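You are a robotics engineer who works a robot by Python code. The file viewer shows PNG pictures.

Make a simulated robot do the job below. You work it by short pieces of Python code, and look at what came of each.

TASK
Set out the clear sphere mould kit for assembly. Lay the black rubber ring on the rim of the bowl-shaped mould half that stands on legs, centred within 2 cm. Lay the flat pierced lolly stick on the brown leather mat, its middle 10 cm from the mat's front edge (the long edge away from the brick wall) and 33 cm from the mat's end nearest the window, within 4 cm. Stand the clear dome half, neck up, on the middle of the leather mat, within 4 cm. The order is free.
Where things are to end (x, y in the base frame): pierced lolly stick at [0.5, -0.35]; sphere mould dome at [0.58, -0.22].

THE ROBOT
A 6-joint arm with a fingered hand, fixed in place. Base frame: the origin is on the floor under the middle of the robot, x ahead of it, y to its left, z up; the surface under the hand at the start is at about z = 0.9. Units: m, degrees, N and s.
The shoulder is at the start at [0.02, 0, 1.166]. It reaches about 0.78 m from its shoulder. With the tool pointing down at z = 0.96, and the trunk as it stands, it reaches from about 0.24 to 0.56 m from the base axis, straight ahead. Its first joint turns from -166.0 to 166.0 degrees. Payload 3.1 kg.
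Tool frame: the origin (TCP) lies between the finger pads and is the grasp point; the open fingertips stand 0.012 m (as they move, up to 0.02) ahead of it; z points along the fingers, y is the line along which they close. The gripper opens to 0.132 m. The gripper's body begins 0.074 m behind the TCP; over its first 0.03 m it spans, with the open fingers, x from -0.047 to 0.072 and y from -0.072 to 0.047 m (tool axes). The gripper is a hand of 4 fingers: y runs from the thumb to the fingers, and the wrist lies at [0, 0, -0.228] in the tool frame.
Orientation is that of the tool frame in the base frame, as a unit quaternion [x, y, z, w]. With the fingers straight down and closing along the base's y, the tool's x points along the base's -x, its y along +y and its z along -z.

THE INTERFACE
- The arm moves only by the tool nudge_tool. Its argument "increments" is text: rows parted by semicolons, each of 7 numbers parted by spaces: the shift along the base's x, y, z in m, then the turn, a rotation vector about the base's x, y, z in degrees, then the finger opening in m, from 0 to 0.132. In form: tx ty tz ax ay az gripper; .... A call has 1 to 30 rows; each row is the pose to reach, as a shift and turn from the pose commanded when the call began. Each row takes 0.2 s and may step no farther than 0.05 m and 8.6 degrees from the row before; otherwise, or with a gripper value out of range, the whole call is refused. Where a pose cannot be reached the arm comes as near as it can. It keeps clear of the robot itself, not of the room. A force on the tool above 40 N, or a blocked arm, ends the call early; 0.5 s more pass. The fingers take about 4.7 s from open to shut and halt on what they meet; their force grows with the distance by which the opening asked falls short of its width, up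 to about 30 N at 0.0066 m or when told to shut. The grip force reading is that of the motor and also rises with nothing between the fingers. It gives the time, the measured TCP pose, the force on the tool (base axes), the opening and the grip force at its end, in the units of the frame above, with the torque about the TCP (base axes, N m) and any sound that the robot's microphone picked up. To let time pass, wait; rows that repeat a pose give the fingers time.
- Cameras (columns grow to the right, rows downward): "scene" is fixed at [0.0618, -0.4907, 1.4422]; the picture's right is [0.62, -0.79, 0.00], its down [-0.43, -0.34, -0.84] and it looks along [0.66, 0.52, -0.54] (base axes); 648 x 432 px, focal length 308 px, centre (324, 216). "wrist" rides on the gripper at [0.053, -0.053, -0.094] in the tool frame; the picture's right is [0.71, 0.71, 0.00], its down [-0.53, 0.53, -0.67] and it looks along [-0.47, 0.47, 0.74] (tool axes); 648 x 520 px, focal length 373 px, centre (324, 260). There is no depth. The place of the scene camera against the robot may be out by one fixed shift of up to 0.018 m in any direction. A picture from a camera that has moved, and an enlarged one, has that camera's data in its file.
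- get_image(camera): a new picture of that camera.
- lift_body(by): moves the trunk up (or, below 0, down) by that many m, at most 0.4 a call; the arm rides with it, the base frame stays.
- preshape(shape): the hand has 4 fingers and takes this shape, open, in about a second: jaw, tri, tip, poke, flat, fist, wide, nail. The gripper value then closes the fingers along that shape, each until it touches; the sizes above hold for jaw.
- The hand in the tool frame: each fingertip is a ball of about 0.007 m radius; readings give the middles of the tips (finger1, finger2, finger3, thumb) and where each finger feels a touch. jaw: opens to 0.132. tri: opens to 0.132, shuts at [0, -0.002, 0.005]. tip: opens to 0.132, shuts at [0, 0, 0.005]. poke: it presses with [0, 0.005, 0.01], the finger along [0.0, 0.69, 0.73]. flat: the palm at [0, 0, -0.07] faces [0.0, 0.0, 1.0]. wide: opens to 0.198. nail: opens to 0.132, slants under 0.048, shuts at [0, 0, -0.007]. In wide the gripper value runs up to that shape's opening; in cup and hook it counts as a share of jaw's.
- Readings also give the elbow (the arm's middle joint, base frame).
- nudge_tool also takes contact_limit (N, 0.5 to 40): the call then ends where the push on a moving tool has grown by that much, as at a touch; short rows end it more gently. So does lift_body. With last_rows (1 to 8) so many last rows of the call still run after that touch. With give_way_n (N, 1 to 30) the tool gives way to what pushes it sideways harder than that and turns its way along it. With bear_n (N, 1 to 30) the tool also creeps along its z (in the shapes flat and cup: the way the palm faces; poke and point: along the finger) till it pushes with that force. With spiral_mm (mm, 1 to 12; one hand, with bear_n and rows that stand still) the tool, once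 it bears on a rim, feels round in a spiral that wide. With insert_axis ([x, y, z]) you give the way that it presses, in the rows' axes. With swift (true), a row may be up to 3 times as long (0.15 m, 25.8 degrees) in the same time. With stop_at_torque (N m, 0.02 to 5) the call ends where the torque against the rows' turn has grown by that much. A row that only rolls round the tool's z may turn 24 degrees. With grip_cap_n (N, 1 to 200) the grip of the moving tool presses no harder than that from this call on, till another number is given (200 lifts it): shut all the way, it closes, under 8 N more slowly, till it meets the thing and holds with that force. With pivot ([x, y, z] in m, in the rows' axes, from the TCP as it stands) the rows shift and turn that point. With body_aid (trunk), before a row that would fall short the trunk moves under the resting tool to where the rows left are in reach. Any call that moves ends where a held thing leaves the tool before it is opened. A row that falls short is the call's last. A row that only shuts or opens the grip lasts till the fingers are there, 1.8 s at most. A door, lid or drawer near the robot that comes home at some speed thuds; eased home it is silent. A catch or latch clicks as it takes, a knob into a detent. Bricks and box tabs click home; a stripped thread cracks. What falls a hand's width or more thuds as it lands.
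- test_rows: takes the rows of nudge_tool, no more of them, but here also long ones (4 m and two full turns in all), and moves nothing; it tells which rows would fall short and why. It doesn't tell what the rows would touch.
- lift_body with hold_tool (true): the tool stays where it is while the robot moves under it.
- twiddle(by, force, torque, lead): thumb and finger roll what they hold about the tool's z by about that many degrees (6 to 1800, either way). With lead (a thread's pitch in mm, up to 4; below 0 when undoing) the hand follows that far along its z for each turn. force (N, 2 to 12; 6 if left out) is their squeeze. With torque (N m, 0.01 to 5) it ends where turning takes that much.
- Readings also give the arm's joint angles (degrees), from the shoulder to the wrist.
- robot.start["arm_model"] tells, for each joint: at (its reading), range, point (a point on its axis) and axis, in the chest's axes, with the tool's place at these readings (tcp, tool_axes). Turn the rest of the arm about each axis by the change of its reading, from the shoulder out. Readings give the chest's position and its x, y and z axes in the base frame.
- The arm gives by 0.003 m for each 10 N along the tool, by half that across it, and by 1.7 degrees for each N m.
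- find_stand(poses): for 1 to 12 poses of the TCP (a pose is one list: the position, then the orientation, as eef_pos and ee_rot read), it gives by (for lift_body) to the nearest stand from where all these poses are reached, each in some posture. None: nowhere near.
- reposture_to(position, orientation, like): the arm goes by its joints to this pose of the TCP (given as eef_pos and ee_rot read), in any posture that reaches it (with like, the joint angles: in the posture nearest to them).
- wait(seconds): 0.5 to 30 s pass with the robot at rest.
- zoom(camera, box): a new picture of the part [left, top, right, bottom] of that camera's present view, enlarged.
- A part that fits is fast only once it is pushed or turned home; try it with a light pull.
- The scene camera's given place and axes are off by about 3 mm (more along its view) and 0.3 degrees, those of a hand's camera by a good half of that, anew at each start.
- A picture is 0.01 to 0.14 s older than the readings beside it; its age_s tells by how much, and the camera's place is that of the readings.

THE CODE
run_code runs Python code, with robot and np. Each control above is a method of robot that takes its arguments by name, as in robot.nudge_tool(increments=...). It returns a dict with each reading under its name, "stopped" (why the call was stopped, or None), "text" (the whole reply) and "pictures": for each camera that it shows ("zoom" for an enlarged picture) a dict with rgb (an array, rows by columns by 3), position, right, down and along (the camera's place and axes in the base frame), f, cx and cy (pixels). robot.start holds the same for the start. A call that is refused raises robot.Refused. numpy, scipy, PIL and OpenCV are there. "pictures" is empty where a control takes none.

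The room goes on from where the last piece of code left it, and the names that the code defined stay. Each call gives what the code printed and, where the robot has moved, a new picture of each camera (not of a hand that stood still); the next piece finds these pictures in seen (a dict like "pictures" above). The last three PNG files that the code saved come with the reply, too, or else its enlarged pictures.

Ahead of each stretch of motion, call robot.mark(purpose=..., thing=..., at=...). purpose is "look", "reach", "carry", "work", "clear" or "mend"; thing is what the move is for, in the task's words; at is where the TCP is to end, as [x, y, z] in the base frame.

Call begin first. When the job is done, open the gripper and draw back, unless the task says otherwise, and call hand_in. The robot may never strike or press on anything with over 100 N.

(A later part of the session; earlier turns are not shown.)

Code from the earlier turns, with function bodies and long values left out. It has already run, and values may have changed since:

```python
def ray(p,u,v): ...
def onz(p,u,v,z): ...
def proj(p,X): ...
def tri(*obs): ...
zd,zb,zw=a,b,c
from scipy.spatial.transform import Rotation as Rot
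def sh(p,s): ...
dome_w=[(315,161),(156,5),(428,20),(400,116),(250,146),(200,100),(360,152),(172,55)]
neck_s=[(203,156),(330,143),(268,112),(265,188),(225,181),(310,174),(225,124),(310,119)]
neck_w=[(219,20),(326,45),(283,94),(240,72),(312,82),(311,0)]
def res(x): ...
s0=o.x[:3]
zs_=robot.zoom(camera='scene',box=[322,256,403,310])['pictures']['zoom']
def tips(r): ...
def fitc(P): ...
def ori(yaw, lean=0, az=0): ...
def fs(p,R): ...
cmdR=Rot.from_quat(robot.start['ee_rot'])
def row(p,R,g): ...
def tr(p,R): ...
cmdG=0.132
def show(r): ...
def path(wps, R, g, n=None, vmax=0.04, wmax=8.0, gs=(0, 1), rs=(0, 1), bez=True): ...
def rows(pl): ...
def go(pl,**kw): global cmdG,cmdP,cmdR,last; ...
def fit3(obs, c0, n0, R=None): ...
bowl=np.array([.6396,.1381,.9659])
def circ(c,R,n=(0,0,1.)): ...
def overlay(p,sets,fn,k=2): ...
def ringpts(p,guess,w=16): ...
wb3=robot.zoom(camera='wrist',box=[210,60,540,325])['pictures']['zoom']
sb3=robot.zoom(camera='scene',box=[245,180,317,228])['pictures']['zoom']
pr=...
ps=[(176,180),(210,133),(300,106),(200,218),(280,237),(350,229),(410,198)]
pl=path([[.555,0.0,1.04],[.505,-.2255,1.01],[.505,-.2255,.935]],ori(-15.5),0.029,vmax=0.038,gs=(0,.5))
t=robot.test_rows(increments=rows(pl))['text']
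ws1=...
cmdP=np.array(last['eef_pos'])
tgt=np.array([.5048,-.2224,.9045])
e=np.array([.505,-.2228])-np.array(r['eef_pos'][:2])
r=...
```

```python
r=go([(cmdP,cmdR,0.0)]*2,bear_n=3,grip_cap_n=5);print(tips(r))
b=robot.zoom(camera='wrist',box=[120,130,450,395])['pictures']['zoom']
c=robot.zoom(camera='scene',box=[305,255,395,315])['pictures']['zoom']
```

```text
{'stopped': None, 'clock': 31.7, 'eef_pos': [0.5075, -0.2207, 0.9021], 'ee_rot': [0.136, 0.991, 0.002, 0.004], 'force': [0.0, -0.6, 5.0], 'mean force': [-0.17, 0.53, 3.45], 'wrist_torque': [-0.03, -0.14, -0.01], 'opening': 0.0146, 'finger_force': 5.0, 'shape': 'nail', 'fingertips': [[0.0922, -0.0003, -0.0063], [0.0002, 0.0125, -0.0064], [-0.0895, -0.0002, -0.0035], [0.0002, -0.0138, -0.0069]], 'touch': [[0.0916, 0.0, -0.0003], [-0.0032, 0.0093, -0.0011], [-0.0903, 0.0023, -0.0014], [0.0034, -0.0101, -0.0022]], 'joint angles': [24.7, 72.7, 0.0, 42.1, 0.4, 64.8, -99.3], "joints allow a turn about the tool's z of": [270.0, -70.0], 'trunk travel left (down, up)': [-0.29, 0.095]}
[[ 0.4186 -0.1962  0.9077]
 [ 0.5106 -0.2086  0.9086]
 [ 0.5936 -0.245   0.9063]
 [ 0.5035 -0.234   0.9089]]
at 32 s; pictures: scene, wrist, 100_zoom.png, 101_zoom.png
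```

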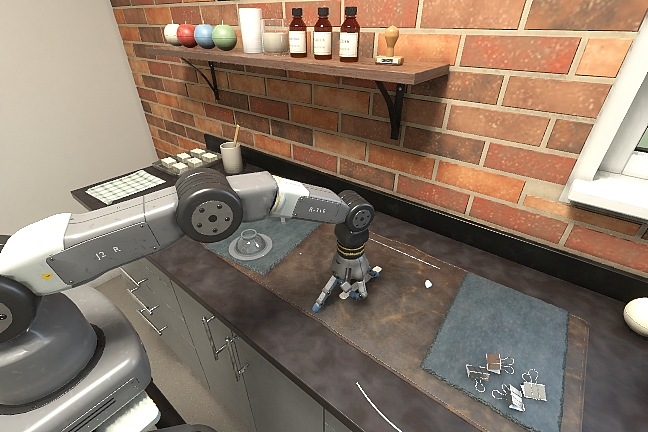

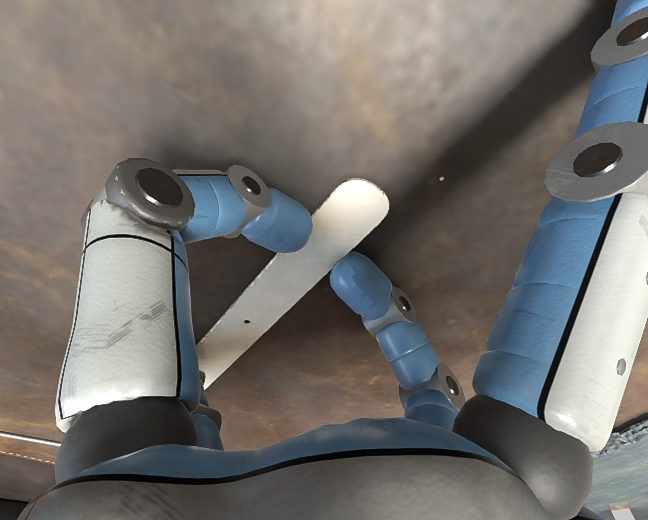

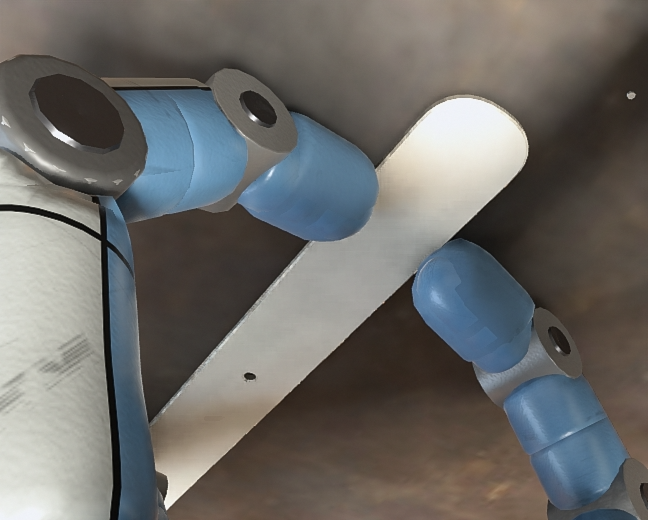

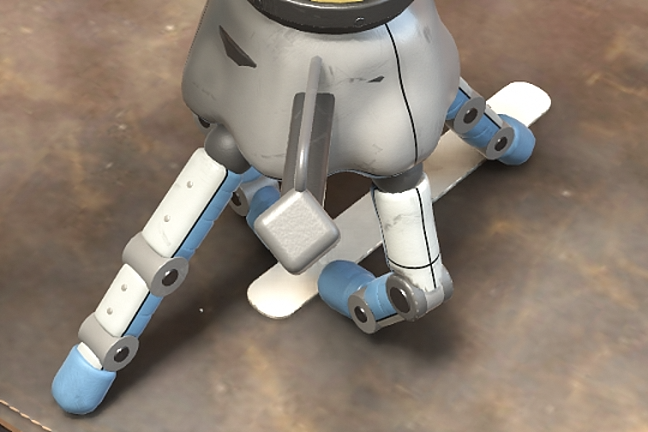

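```python
robot.mark(purpose='carry',thing='pierced lolly stick',at=[.457,-.330,.904])
r=go([(cmdP+[0,0,.008*i],cmdR,0.0) for i in range(1,5)]);print(tips(r))
b=robot.zoom(camera='wrist',box=[120,130,450,395])['pictures']['zoom']
c=robot.zoom(camera='scene',box=[305,245,404,311])['pictures']['zoom']
```

```text
{'stopped': None, 'clock': 32.9, 'eef_pos': [0.5066, -0.221, 0.9328], 'ee_rot': [0.136, 0.991, 0.002, 0.0], 'force': [-0.3, -0.2, 0.1], 'wrist_torque': [-0.02, 0.01, 0.01], 'opening': 0.0145, 'finger_force': 5.1, 'shape': 'nail', 'fingertips': [[0.0843, 0.0008, -0.0003], [0.0002, 0.0125, -0.0064], [-0.0828, -0.0003, 0.0001], [0.0002, -0.0138, -0.0069]], 'touch': [None, [-0.0005, 0.0076, -0.0014], None, [0.0009, -0.0097, -0.0011]], 'joint angles': [24.7, 69.2, 0.0, 42.6, 0.3, 68.1, -99.2], "joints allow a turn about the tool's z of": [270.0, -70.0], 'trunk travel left (down, up)': [-0.29, 0.095]}
[[ 0.4256 -0.1975  0.9331]
 [ 0.5098 -0.2089  0.9392]
 [ 0.5863 -0.2436  0.9327]
 [ 0.5027 -0.2343  0.9396]]
at 33 s; pictures: scene, wrist, 104_zoom.png, 105_zoom.png
```

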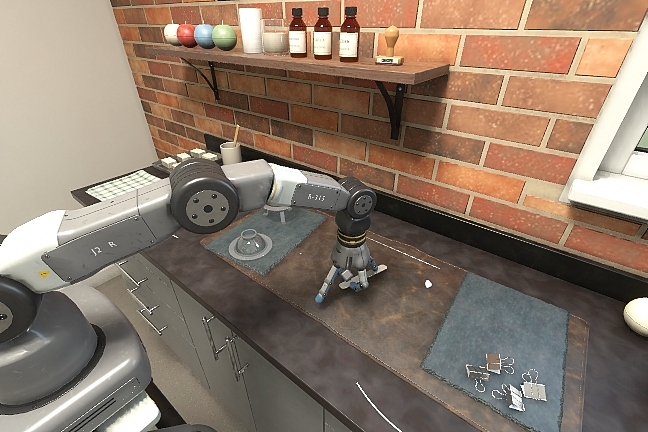

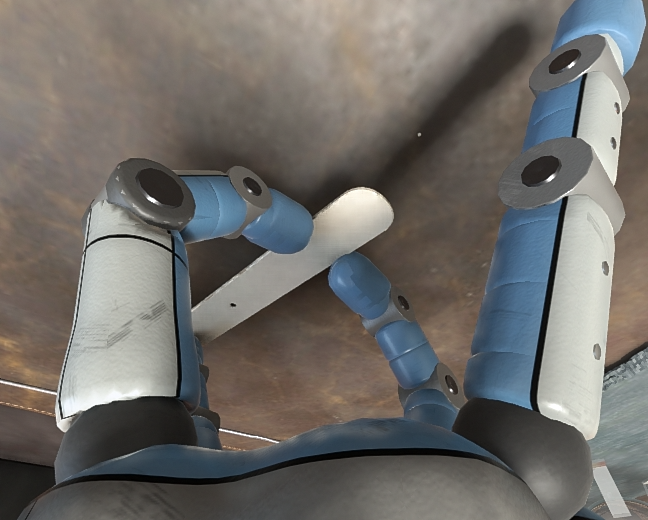

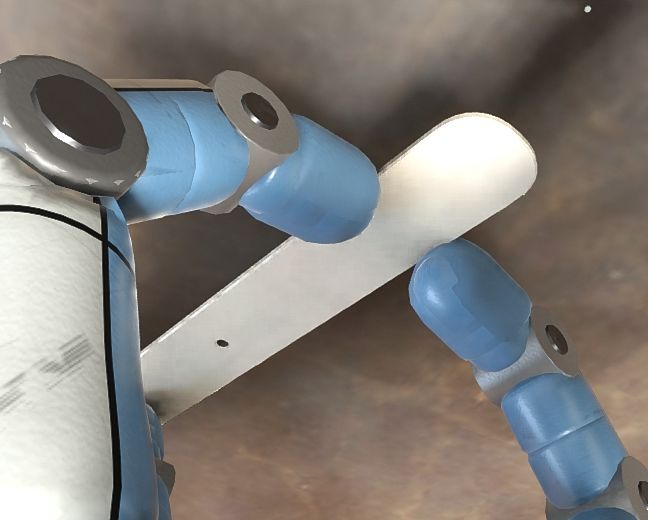

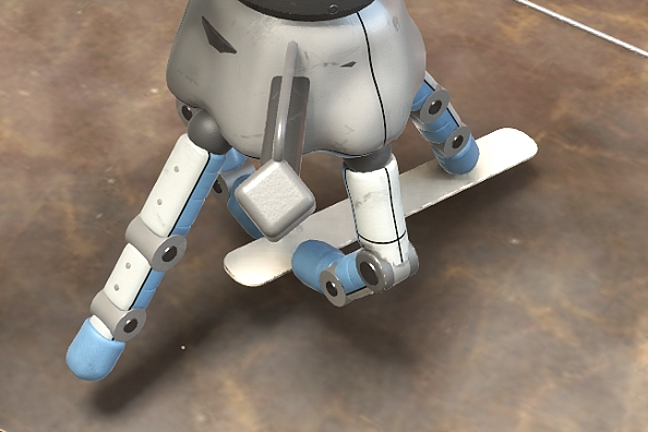

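```python
Pm=np.array(last['eef_pos']);Rm=Rot.from_quat(last['ee_rot'])
g=Pm+Rm.apply([0,-.001,-.0015])
o,d=ray(b,222,343)
for z in (.934,.931,.929,.927,.925,.922):
    h=onz(b,222,343,z);u=(h-g)/np.linalg.norm(h-g)
    print(z,h,round(np.linalg.norm(h-g),4),u,'ends in scene',proj(sh(c,s0+[0,.005,0]),[h-u*.075,h+u*.075]).round().tolist(),'near end wrist',proj(b,h-u*.075).round())
print(proj(sh(c,s0+[0,.005,0]),tips(last)).round())
```

```text
0.934 [ 0.549  -0.2356  0.934 ] 0.0448 [ 0.9521 -0.3056 -0.0066] ends in scene [[223.0, 285.0], [537.0, 125.0]] near end wrist [545. 112.]
0.931 [ 0.5525 -0.2349  0.931 ] 0.0481 [ 0.9606 -0.2693 -0.0686] ends in scene [[232.0, 279.0], [533.0, 130.0]] near end wrist [524. 127.]
0.929 [ 0.5549 -0.2344  0.929 ] 0.0504 [ 0.9633 -0.2471 -0.1051] ends in scene [[239.0, 275.0], [529.0, 134.0]] near end wrist [509. 138.]
0.927 [ 0.5572 -0.2339  0.927 ] 0.0528 [ 0.9641 -0.2266 -0.1382] ends in scene [[245.0, 272.0], [527.0, 137.0]] near end wrist [494. 148.]
0.925 [ 0.5596 -0.2334  0.925 ] 0.0553 [ 0.9637 -0.2075 -0.1682] ends in scene [[251.0, 269.0], [524.0, 140.0]] near end wrist [480. 159.]
0.922 [ 0.5631 -0.2327  0.922 ] 0.0591 [ 0.9611 -0.1816 -0.208 ] ends in scene [[260.0, 264.0], [521.0, 144.0]] near end wrist [459. 173.]
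[[ 96. 356.]
 [267. 218.]
 [458. 158.]
 [315. 261.]]
at 33 s; pictures: none, as the robot has not moved
```

```python
cmdP=Pm.copy()
tgt=np.array([.4585,-.3278,.914])
pl=path([[.48,-.28,.945],tgt+[0,0,.028],tgt],ori(-26),0.0,n=8)
t=robot.test_rows(increments=rows(pl+[(tgt-[0,0,.01],pl[-1][1],0)]))['text'];print(t)
if t.startswith('every'):
    r=go(pl)
    dz=r['eef_pos'][2]-.9045
    r=go([(cmdP-[0,0,dz*k/3],cmdR,0.0) for k in (1,2,3)],contact_limit=4);print(tips(r))
    b=robot.zoom(camera='wrist',box=[120,130,450,395])['pictures']['zoom']
    c=robot.zoom(camera='scene',box=[325,285,439,361])['pictures']['zoom']
```

```text
every row is in reach
fingertips at the last pose, as now bent (base frame): [[0.382, -0.291, 0.905], [0.463, -0.316, 0.912], [0.532, -0.364, 0.905], [0.451, -0.341, 0.912]]
{'stopped': None, 'clock': 35.0, 'eef_pos': [0.4587, -0.3298, 0.916], 'ee_rot': [0.226, 0.974, -0.001, 0.001], 'force': [-0.5, 0.0, 0.9], 'wrist_torque': [-0.06, -0.1, 0.0], 'opening': 0.0145, 'finger_force': 4.8, 'shape': 'nail', 'fingertips': [[0.0851, 0.0003, -0.0011], [0.0002, 0.0125, -0.0064], [-0.0821, -0.0006, 0.0011], [0.0002, -0.0138, -0.0069]], 'touch': [None, [0.0003, 0.0074, -0.0009], [-0.082, 0.0, 0.0073], [0.0011, -0.0091, -0.0012]], 'joint angles': [36.9, 80.0, 0.0, 24.6, 0.0, 75.2, -100.9], "joints allow a turn about the tool's z of": [270.0, -70.0], 'trunk travel left (down, up)': [-0.29, 0.095]}
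{'stopped': "stopped in row 3: the force on the tool changed by as much as was asked; the commanded pose now lies on the row's line, as far along as the tool got", 'clock': 36.2, 'eef_pos': [0.4602, -0.3287, 0.9109], 'ee_rot': [0.225, 0.974, 0.0, 0.005], 'force': [-0.1, -0.2, 1.1], 'wrist_torque': [-0.02, -0.06, 0.01], 'opening': 0.011, 'finger_force': 4.8, 'shape': 'nail', 'fingertips': [[0.0851, 0.0003, -0.0011], [0.0006, 0.007, -0.0096], [-0.0824, -0.0001, 0.0005], [0.0006, -0.0111, -0.0099]], 'touch': [None, None, [-0.0834, -0.0001, 0.0064], None], 'joint angles': [37.0, 80.0, 0.0, 25.7, 0.2, 73.8, -101.1], "joints allow a turn about the tool's z of": [270.0, -70.0], 'trunk travel left (down, up)': [-0.29, 0.095], 'stopped in row 3': "the force on the tool changed by as much as was asked; the commanded pose now lies on the row's line, as far along as the tool got"}
[[ 0.3838 -0.2911  0.9112]
 [ 0.4626 -0.3221  0.9205]
 [ 0.5342 -0.3649  0.9112]
 [ 0.4547 -0.3384  0.9208]]
at 36 s; pictures: scene, wrist, 110_zoom.png, 111_zoom.png
```

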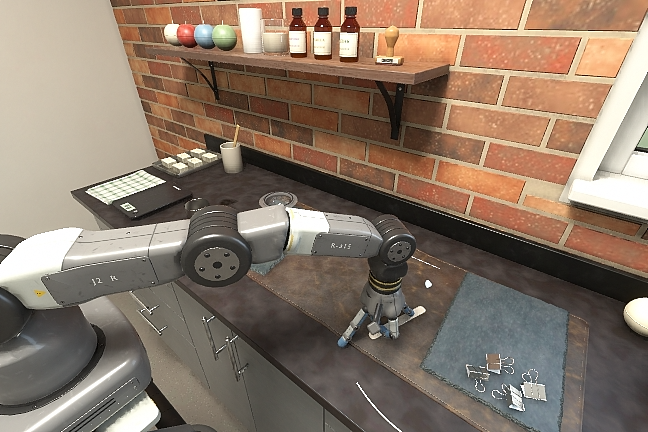

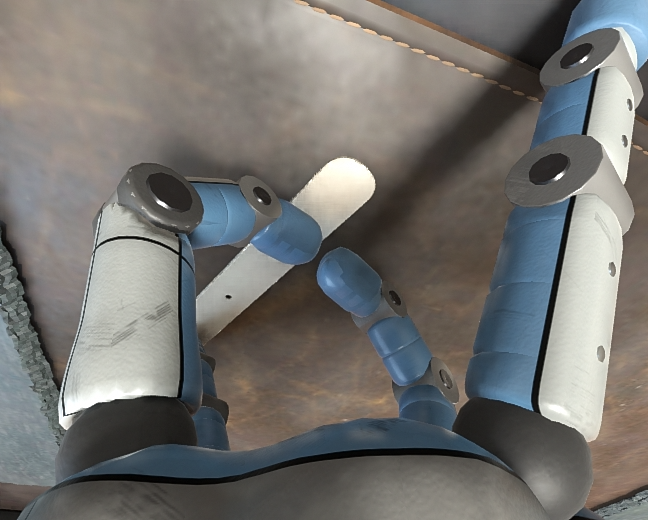

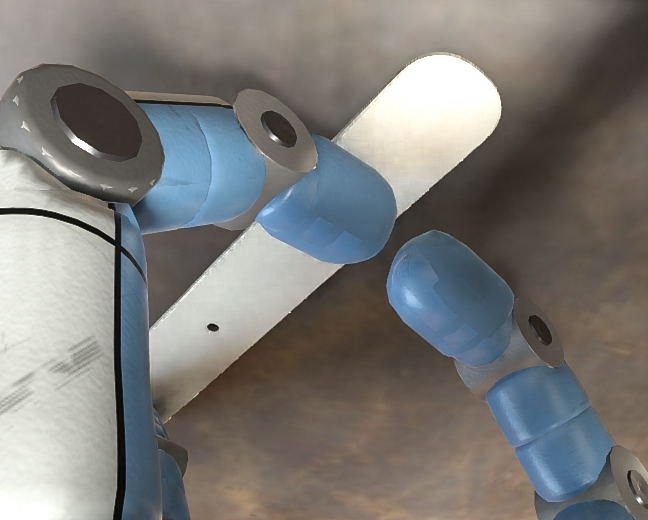

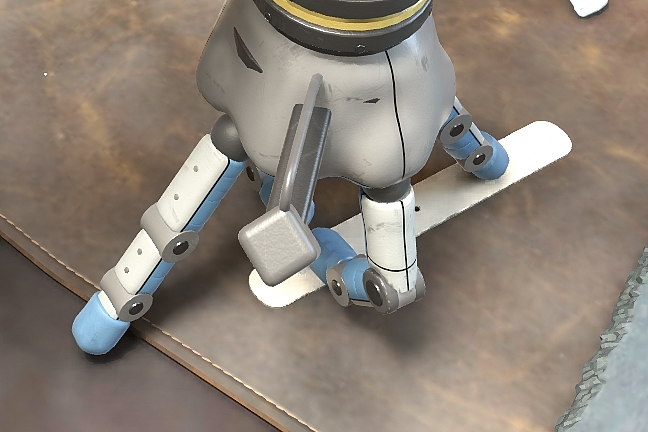

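```python
print('hole',onz(b,213,328,.905),'near end',onz(b,478,66,.905))
cmdP=np.array(last['eef_pos'])
robot.mark(purpose='clear',thing='pierced lolly stick',at=[.455,-.315,.95])
p0=cmdP.copy()
pl=[(p0+[0,0,.006],cmdR,.0),(p0+[-.001,.002,.018],cmdR,.03),(p0+[-.003,.007,.031],cmdR,.03),(p0+[-.005,.014,.04],cmdR,.03)]
r=go(pl)
b=robot.zoom(camera='wrist',box=[120,60,450,325])['pictures']['zoom']
```

```text
hole [ 0.5014 -0.354   0.905 ] near end [ 0.4316 -0.3267  0.905 ]
{'stopped': None, 'clock': 37.5, 'eef_pos': [0.4519, -0.3128, 0.9473], 'ee_rot': [0.225, 0.974, 0.0, 0.002], 'force': [0.0, 0.7, -0.4], 'wrist_torque': [-0.02, 0.0, 0.02], 'opening': 0.0302, 'finger_force': 0.0, 'shape': 'nail', 'fingertips': [[0.092, 0.0, -0.0058], [-0.0003, 0.0224, -0.0069], [-0.0957, -0.0003, -0.0085], [-0.0001, -0.0218, -0.0076]], 'joint angles': [36.0, 67.0, 0.0, 43.6, 0.2, 69.1, -100.1], "joints allow a turn about the tool's z of": [270.0, -70.0], 'trunk travel left (down, up)': [-0.29, 0.095]}
at 38 s; pictures: scene, wrist, 114_zoom.png
```

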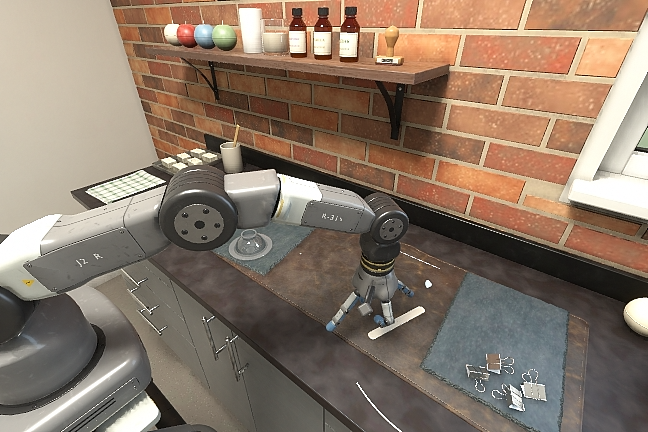

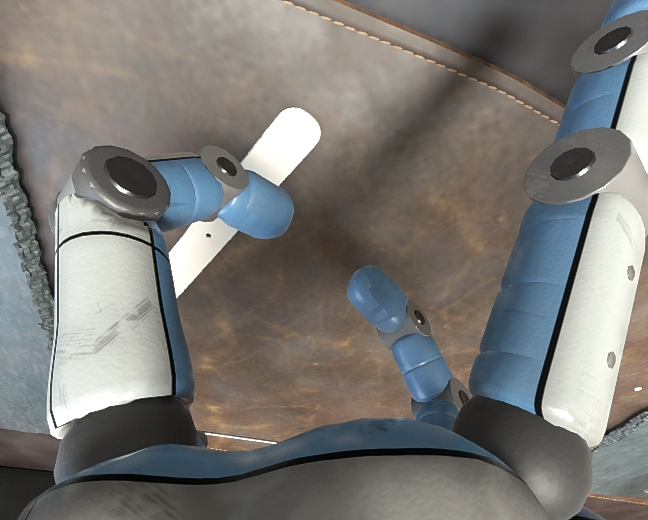

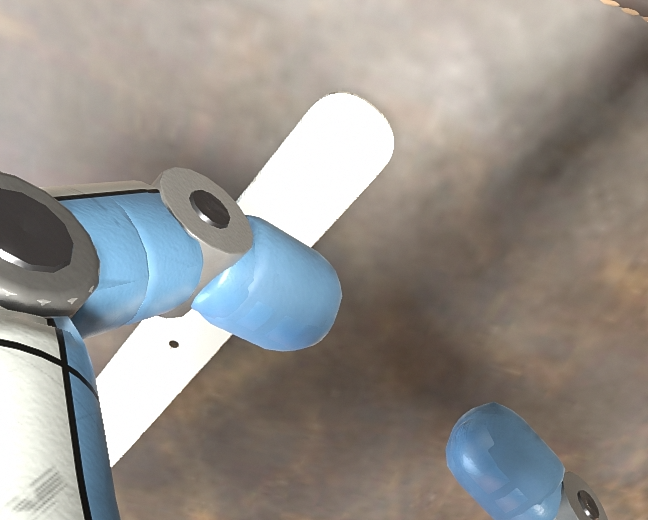

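```python
print('hole',onz(b,174,344,.905))
cmdP=np.array(last['eef_pos'])
Rd=ori(-21,15,-21)
print(tr([.58,-.22,.95],Rd)[:60],tr([.58,-.22,.985],Rd)[:60])
robot.mark(purpose='reach',thing='clear dome half',at=[.471,.085,.958])
r=robot.preshape(shape='tip');show(r);cmdG=.132
pl=path([[.455,-.2,1.02],[.462,.06,1.035],[.469,.0855,.988]],Rd,0.062,vmax=0.038,gs=(0,.6))
print(len(pl));t=robot.test_rows(increments=rows(pl))['text'];print(t)
if t.startswith('every'):
    r=go(pl);print(tips(r))
    wd1=robot.zoom(camera='wrist',box=[160,30,490,295])['pictures']['zoom']
    sd1=robot.zoom(camera='scene',box=[200,200,299,266])['pictures']['zoom']
```

```text
hole [ 0.4993 -0.3529  0.905 ]
every row is in reach
fingertips at the last pose, as now be every row is in reach
fingertips at the last pose, as now be
{'stopped': None, 'clock': 38.5, 'eef_pos': [0.4518, -0.3129, 0.9473], 'ee_rot': [0.225, 0.974, 0.0, 0.002], 'force': [0.3, 0.4, 0.5], 'wrist_torque': [-0.03, 0.03, 0.01], 'opening': 0.1262, 'finger_force': 0.0, 'shape': 'tip', 'fingertips': [[0.0899, 0.0001, -0.0039], [0.0002, 0.0706, 0.0053], [-0.0963, -0.0002, -0.0107], [0.0001, -0.0708, 0.0063]], 'joint angles': [36.0, 67.0, 0.0, 43.5, 0.2, 69.2, -100.1], 'trunk travel left (down, up)': [-0.29, 0.095]}
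19
every row is in reach
fingertips at the last pose, as now bent (base frame): [[0.387, 0.116, 0.971], [0.496, 0.15, 0.985], [0.553, 0.052, 1.025], [0.445, 0.018, 0.984]]
{'stopped': None, 'clock': 43.4, 'eef_pos': [0.4687, 0.084, 0.9913], 'ee_rot': [0.179, 0.975, -0.022, 0.127], 'force': [0.3, 0.4, 0.1], 'wrist_torque': [0.01, -0.03, -0.02], 'opening': 0.0619, 'finger_force': 0.1, 'shape': 'tip', 'fingertips': [[0.0915, 0.0002, -0.0056], [0.0003, 0.0385, 0.0056], [-0.0947, -0.0003, -0.0086], [-0.0002, -0.0384, 0.0054]], 'joint angles': [-14.6, 34.9, 0.0, 97.8, -14.6, 35.8, -43.4], "joints allow a turn about the tool's z of": [210.0, -130.0], 'trunk travel left (down, up)': [-0.29, 0.095]}
[[0.3847 0.1161 0.9733]
 [0.4834 0.1196 0.9859]
 [0.5521 0.0519 1.0238]
 [0.4565 0.0476 0.986 ]]
at 43 s; pictures: scene, wrist, 121_zoom.png, 122_zoom.png
```

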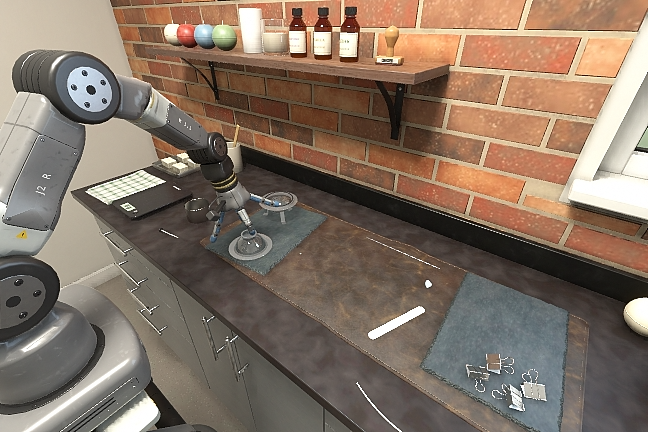

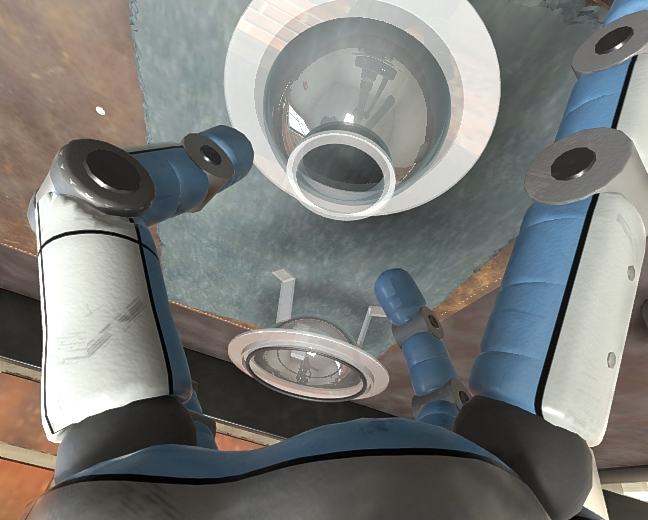

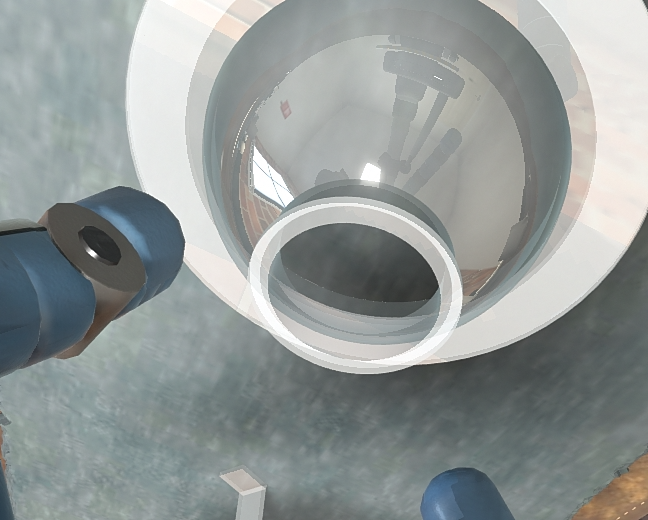

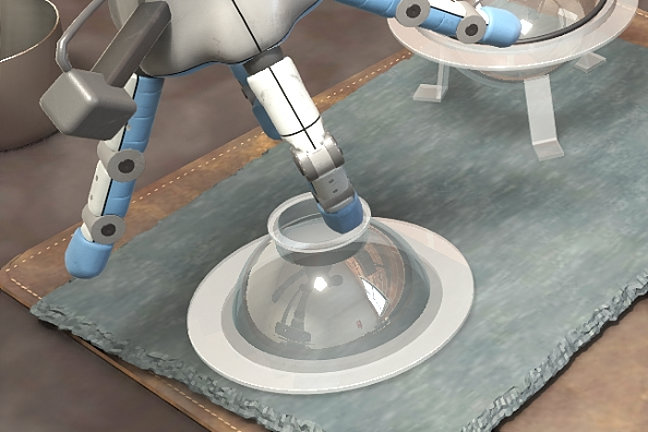

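```python
W4=seen['wrist']
neck_w4=[(340,202),(290,214),(255,248),(248,280),(270,334),(320,367),(365,374),(420,361),(455,327),(462,295),(440,240),(395,210)]
fl_w4=[(224,90),(250,3),(500,85),(470,3),(480,158),(440,195),(400,212),(270,181),(232,40),(493,45)]
for z in (.952,.955,.958,.961,.964):
    print(z,fitc([onz(wd1,*q,z) for q in neck_w4]),fitc([onz(zw,*q,z) for q in neck_w])[:2],fitc([onz(sh(zd,s0),*q,z) for q in neck_s])[:2])
for z in (.909,.912,.915):
    print(z,fitc([onz(W4,*q,z) for q in fl_w4]),fitc([onz(zw,*q,z) for q in dome_w])[:2])
```

```text
0.952 (array([0.478 , 0.0871]), np.float64(0.022497265803080882), np.float64(0.0004532060667825702)) (array([0.4729, 0.0849]), np.float64(0.02144284154703758)) (array([0.4753, 0.0892]), np.float64(0.022090061261092656))
0.955 (array([0.4754, 0.0865]), np.float64(0.021917937069956844), np.float64(0.00044153552428878584)) (array([0.472 , 0.0851]), np.float64(0.021265138440302495)) (array([0.4728, 0.0857]), np.float64(0.021958532247213617))
0.958 (array([0.4729, 0.0858]), np.float64(0.021338608336818762), np.float64(0.0004298649818064784)) (array([0.4712, 0.0853]), np.float64(0.02108743533355136)) (array([0.4704, 0.0822]), np.float64(0.021827003233328333))
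0.961 (array([0.4703, 0.0851]), np.float64(0.020759279603697403), np.float64(0.00041819443931041117)) (array([0.4703, 0.0855]), np.float64(0.02090973222680087)) (array([0.4679, 0.0787]), np.float64(0.02169547421944104))
0.964 (array([0.4678, 0.0845]), np.float64(0.020179950870571773), np.float64(0.0004065238968160821)) (array([0.4695, 0.0857]), np.float64(0.020732029120057283)) (array([0.4655, 0.0752]), np.float64(0.021563945205556795))
0.909 (array([0.4774, 0.087 ]), np.float64(0.06317188615891449), np.float64(0.0006058625952053281)) (array([0.4734, 0.0849]), np.float64(0.06100662628873943))
0.912 (array([0.4756, 0.0865]), np.float64(0.06198370021235347), np.float64(0.0005944670605010569)) (array([0.4727, 0.0851]), np.float64(0.06055472535326834))
0.915 (array([0.4737, 0.086 ]), np.float64(0.06079551426579305), np.float64(0.0005830715257983746)) (array([0.4719, 0.0852]), np.float64(0.060102824417796165))
at 43 s; pictures: none, as the robot has not moved
```

```python
cmdP=np.array(last['eef_pos'])
tgt=np.array([.4703,.0853,.9608])
r=go(path([tgt+[0,0,.014],tgt],cmdR,cmdG,n=4));T=tips(r);print(T)
mid=(T[1]+T[3])/2;print(mid)
if np.linalg.norm(mid[:2]-[.4717,.085])<.003 and abs(mid[2]-.9555)<.002:
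    r=go([(cmdP,cmdR,0.0)]*2,grip_cap_n=7);print(tips(r))
wd2=robot.zoom(camera='wrist',box=[180,100,510,365])['pictures']['zoom']
sd2=robot.zoom(camera='scene',box=[200,200,299,266])['pictures']['zoom']
```

```text
{'stopped': None, 'clock': 44.4, 'eef_pos': [0.4716, 0.0862, 0.961], 'ee_rot': [0.179, 0.975, -0.022, 0.127], 'force': [0.2, 1.1, -0.1], 'wrist_torque': [0.0, -0.01, -0.03], 'opening': 0.0619, 'finger_force': 0.1, 'shape': 'tip', 'fingertips': [[0.0915, 0.0002, -0.0056], [0.0003, 0.0385, 0.0056], [-0.0954, 0.0004, -0.0085], [-0.0002, -0.0384, 0.0054]], 'joint angles': [-15.0, 39.2, 0.0, 97.9, -16.5, 31.7, -40.9], "joints allow a turn about the tool's z of": [210.0, -130.0], 'trunk travel left (down, up)': [-0.29, 0.095]}
[[0.3876 0.1183 0.943 ]
 [0.4863 0.1218 0.9556]
 [0.5559 0.0545 0.9936]
 [0.4594 0.0498 0.9557]]
[0.4729 0.0858 0.9557]
{'stopped': None, 'clock': 46.3, 'eef_pos': [0.4717, 0.0862, 0.9613], 'ee_rot': [0.179, 0.975, -0.022, 0.127], 'force': [0.0, 1.0, 0.9], 'mean force': [-0.08, -0.18, 0.18], 'wrist_torque': [0.0, 0.04, 0.01], 'opening': 0.0371, 'finger_force': 7.5, 'shape': 'tip', 'fingertips': [[0.086, -0.0002, -0.0003], [0.0003, 0.0246, 0.0052], [-0.0854, 0.0002, -0.0008], [0.0003, -0.0243, 0.0055]], 'touch': [None, [-0.0016, 0.02, 0.0054], None, [-0.0001, -0.021, 0.0054]], 'joint angles': [-15.0, 39.2, 0.0, 97.9, -16.4, 31.7, -40.9], "joints allow a turn about the tool's z of": [210.0, -130.0], 'trunk travel left (down, up)': [-0.29, 0.095]}
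[[0.3938 0.1156 0.9396]
 [0.4814 0.1088 0.9563]
 [0.5487 0.0571 0.9839]
 [0.4641 0.0631 0.9558]]
at 46 s; pictures: scene, wrist, 126_zoom.png, 127_zoom.png
```

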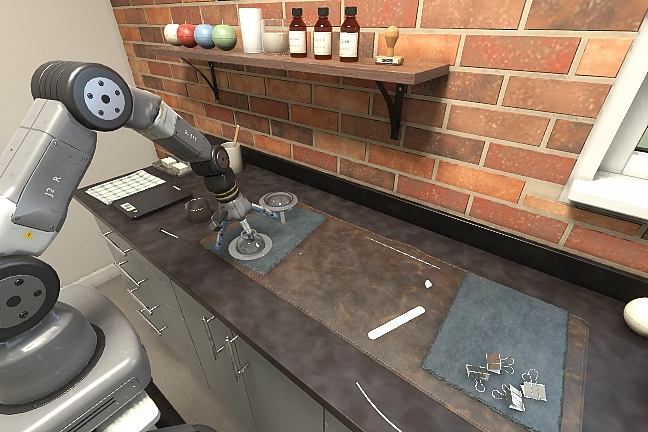

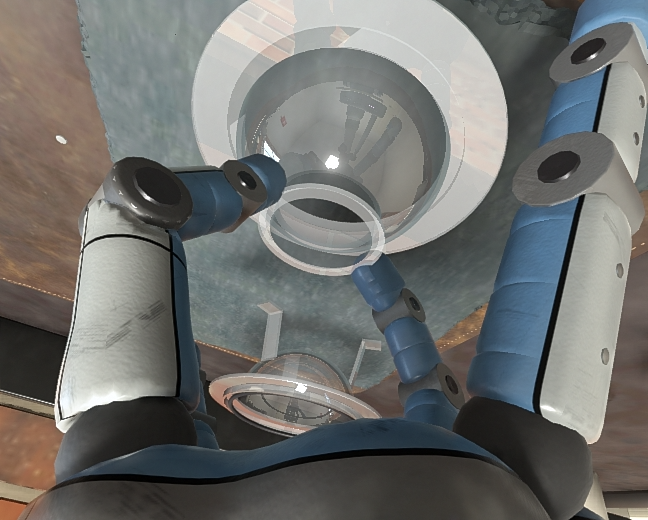

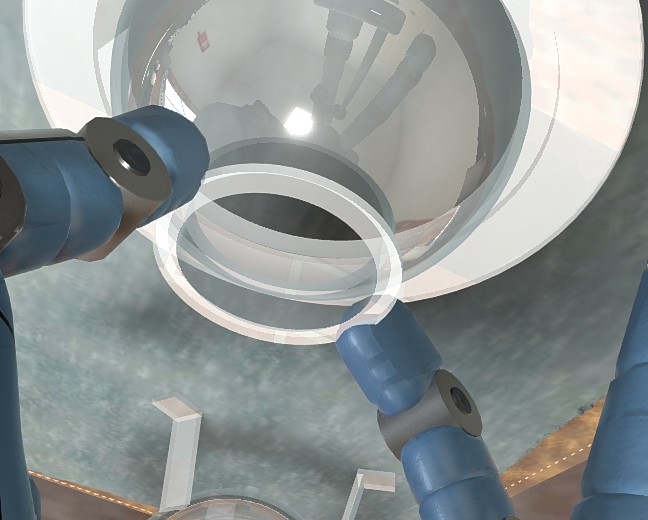

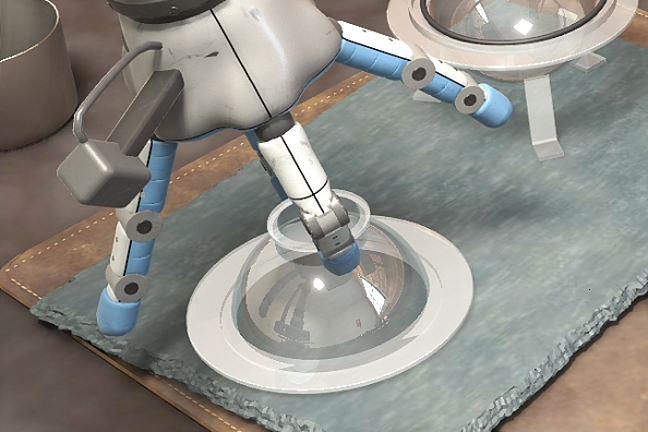

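```python
cmdP=np.array(last['eef_pos'])
robot.mark(purpose='carry',thing='clear dome half',at=[.579,-.22,.951])
tgt=np.array([.579,-.2195,.963])
pl=path([cmdP+[0,0,.04],cmdP+[0,-.01,.05],[.56,-.17,1.0],tgt+[0,0,.03],tgt],cmdR,0.0,n=18)
t=robot.test_rows(increments=rows(pl))['text'];print(t, np.linalg.norm(np.diff([p[0] for p in pl],axis=0),axis=1).max())
if t.startswith('every'):
    r=go(pl);print(tips(r))
    sd3=robot.zoom(camera='scene',box=[305,230,419,306])['pictures']['zoom']
```

```text
every row is in reach
fingertips at the last pose, as now bent (base frame): [[0.501, -0.19, 0.94], [0.588, -0.198, 0.957], [0.655, -0.249, 0.985], [0.571, -0.244, 0.957]] 0.04336526320861118
{'stopped': None, 'clock': 51.1, 'eef_pos': [0.5785, -0.2202, 0.9623], 'ee_rot': [0.179, 0.975, -0.023, 0.128], 'force': [0.4, 0.5, 0.7], 'wrist_torque': [-0.01, -0.02, -0.01], 'opening': 0.0371, 'finger_force': 6.3, 'shape': 'tip', 'fingertips': [[0.0841, -0.0003, -0.0003], [0.0003, 0.0246, 0.0052], [-0.0762, 0.0004, 0.0043], [0.0003, -0.0243, 0.0055]], 'touch': [None, [-0.001, 0.0201, 0.005], None, [-0.0002, -0.0207, 0.0056]], 'joint angles': [21.7, 70.4, 0.0, 35.7, 0.2, 58.9, -90.9], "joints allow a turn about the tool's z of": [260.0, -80.0], 'trunk travel left (down, up)': [-0.29, 0.095]}
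[[ 0.5024 -0.1916  0.9409]
 [ 0.5882 -0.1976  0.9572]
 [ 0.6485 -0.2464  0.9778]
 [ 0.5709 -0.2433  0.9569]]
at 51 s; pictures: scene, wrist, 131_zoom.png
```

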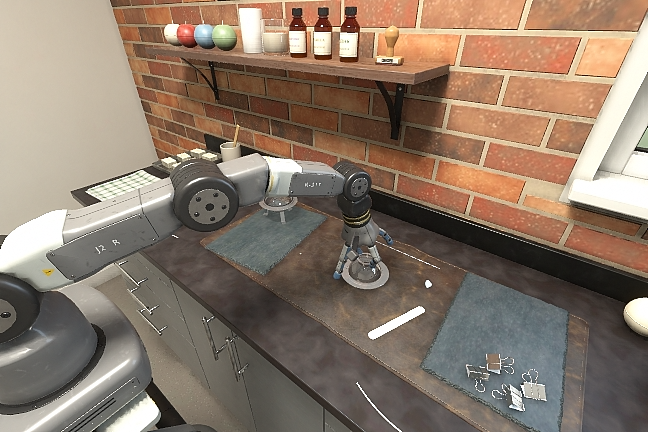

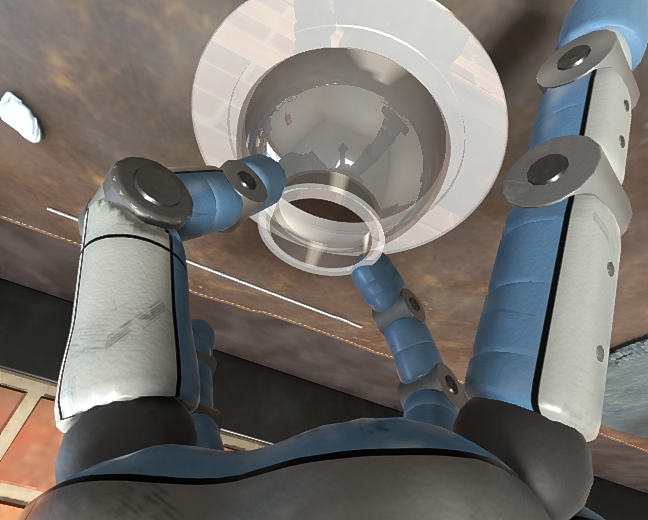

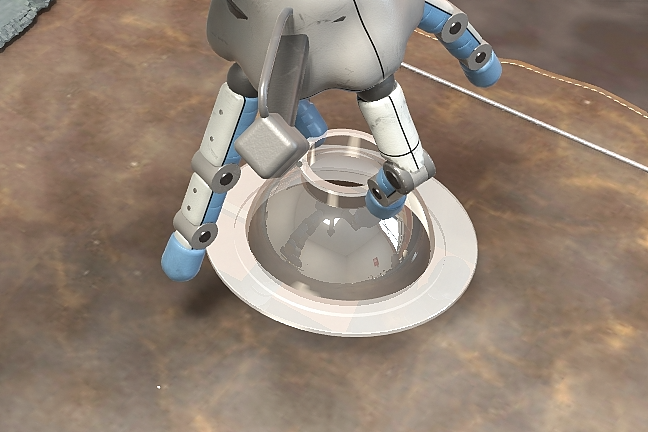

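```python
p0=cmdP.copy()
r=go([(p0-[0,0,d],cmdR,0.0) for d in (.004,.007,.009,.011,.013,.015)],contact_limit=2.5);print(tips(r))
sd3=robot.zoom(camera='scene',box=[305,230,419,306])['pictures']['zoom']
```

```text
{'stopped': "stopped in row 6: the force on the tool changed by as much as was asked; the commanded pose now lies on the row's line, as far along as the tool got", 'clock': 52.8, 'eef_pos': [0.5765, -0.2196, 0.9512], 'ee_rot': [0.179, 0.975, -0.025, 0.13], 'force': [0.0, -0.8, 0.8], 'wrist_torque': [-0.02, -0.02, 0.0], 'opening': 0.037, 'finger_force': 6.8, 'shape': 'tip', 'fingertips': [[0.0841, -0.0003, -0.0003], [0.0003, 0.0246, 0.0052], [-0.0762, 0.0004, 0.0043], [0.0003, -0.0243, 0.0055]], 'touch': [None, [-0.0014, 0.0199, 0.0052], None, [-0.0008, -0.0212, 0.0055]], 'joint angles': [21.6, 71.2, 0.0, 36.4, 0.2, 57.2, -90.8], "joints allow a turn about the tool's z of": [260.0, -80.0], 'trunk travel left (down, up)': [-0.29, 0.095], 'stopped in row 6': "the force on the tool changed by as much as was asked; the commanded pose now lies on the row's line, as far along as the tool got"}
[[ 0.5005 -0.191   0.9294]
 [ 0.5862 -0.197   0.946 ]
 [ 0.6464 -0.2457  0.967 ]
 [ 0.5689 -0.2427  0.9459]]
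at 53 s; pictures: scene, wrist, 134_zoom.png
```

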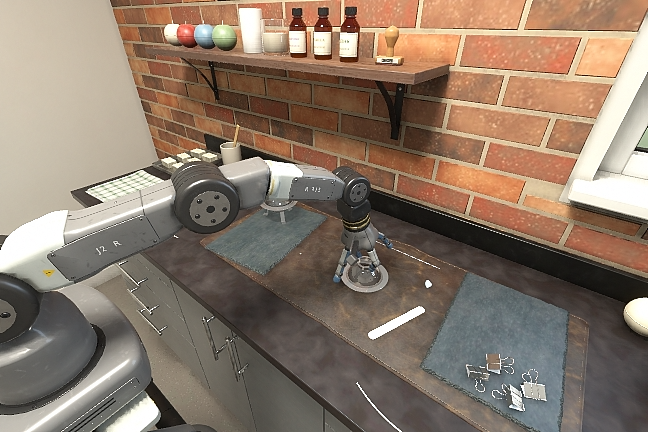

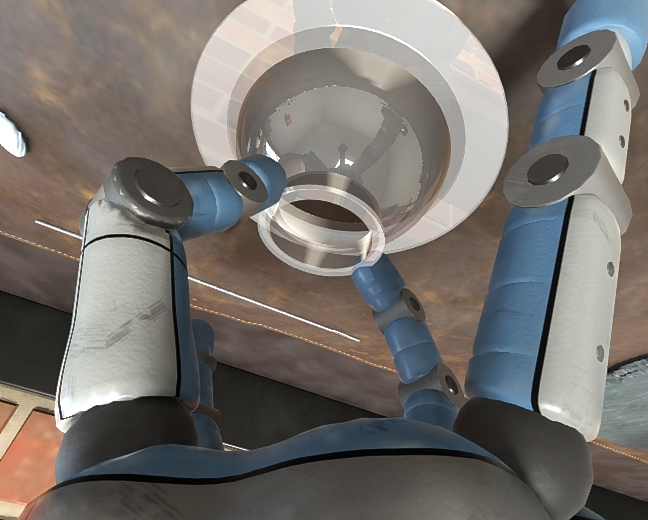

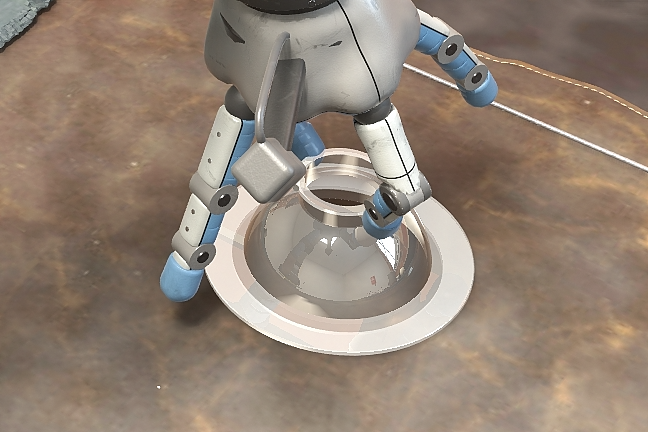

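```python
end=np.array([.48,-.185,1.13])
robot.mark(purpose='clear',thing='clear dome half',at=end.tolist())
cmdG=.065
pl=[(cmdP.copy(),cmdR,.065)]+path([cmdP+[-.012,.004,.09],end],cmdR,.12,vmax=.036)
t=robot.test_rows(increments=rows(pl))['text'];print(t)
if t.startswith('every'):
    r=go(pl)
    f1=robot.zoom(camera='scene',box=[245,180,317,228])['pictures']['zoom']
    f2=robot.zoom(camera='scene',box=[305,230,485,350])['pictures']['zoom']
```

```text
every row is in reach
fingertips at the last pose, as now bent (base frame): [[0.406, -0.156, 1.108], [0.492, -0.163, 1.125], [0.551, -0.212, 1.146], [0.474, -0.209, 1.125]]
{'stopped': None, 'clock': 55.9, 'eef_pos': [0.483, -0.1839, 1.13], 'ee_rot': [0.179, 0.975, -0.025, 0.13], 'force': [0.0, 0.0, 0.7], 'wrist_torque': [0.01, 0.01, -0.02], 'opening': 0.1187, 'finger_force': 0.0, 'shape': 'tip', 'fingertips': [[0.0923, -0.0001, -0.005], [-0.0005, 0.0671, 0.0052], [-0.0966, 0.0002, -0.0093], [0.0, -0.0666, 0.005]], 'joint angles': [22.0, 30.2, 0.0, 74.2, 0.3, 60.4, -91.3], "joints allow a turn about the tool's z of": [260.0, -80.0], 'trunk travel left (down, up)': [-0.29, 0.095]}
at 56 s; pictures: scene, wrist, 138_zoom.png, 139_zoom.png
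```

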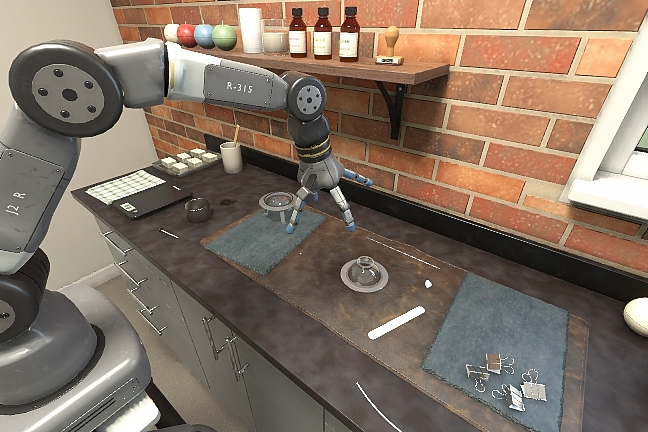

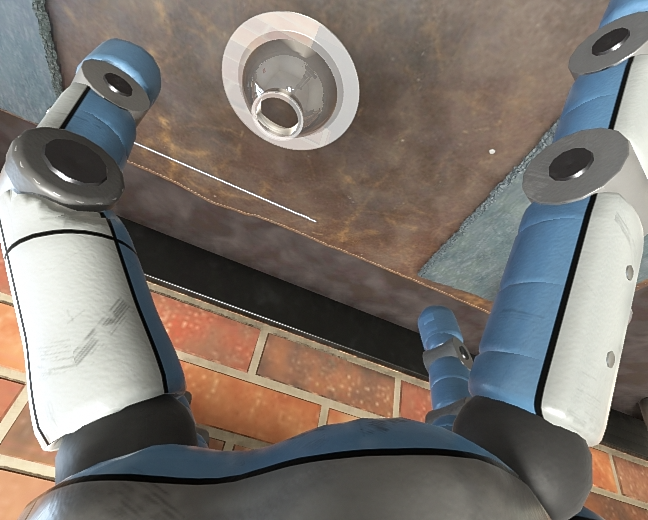

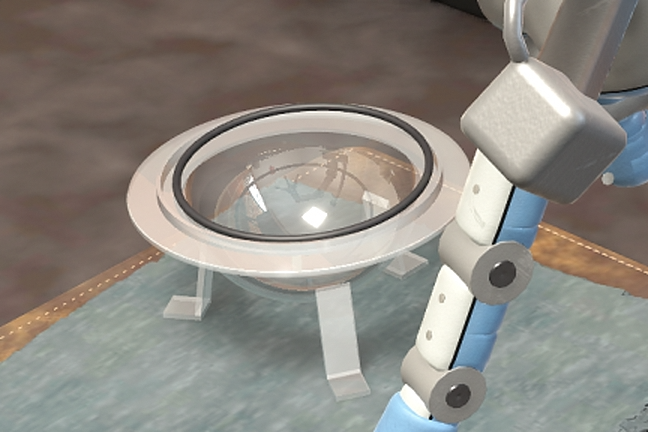

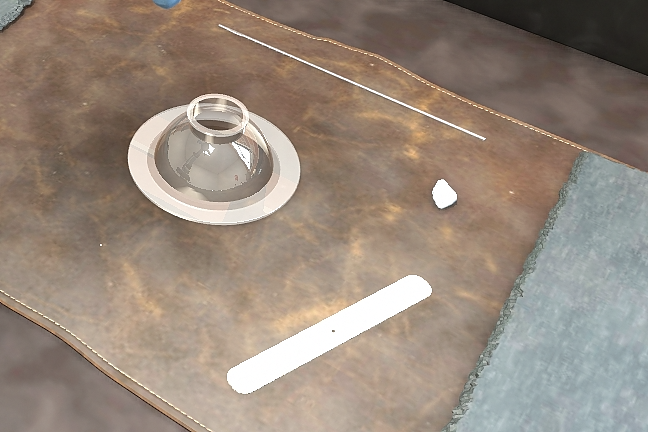

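```python
Wf=seen['wrist']
print('dome',fitc([onz(Wf,*q,.906) for q in [(222,68),(280,11),(359,90),(300,150),(240,25),(335,36),(340,136),(245,124)]]))
print('stick',onz(sh(f2,s0),333,331,.905))
print('ring',fitc([onz(sh(f1,s0),*q,.971) for q in [(176,180),(210,133),(310,106),(400,124),(429,165),(410,198),(350,229),(280,237),(200,218)]]),'bowl',bowl)
```

```text
dome (array([ 0.5796, -0.2207]), np.float64(0.06018441294744572), np.float64(0.00032700577415822885))
stick [ 0.5001 -0.3574  0.905 ]
ring (array([0.6413, 0.1386]), np.float64(0.04541807746109734), np.float64(0.0014003571452035277)) bowl [0.6396 0.1381 0.9659]
at 56 s; pictures: none, as the robot has not moved
```

Request:
hand_in()

```text
Handed in.
```

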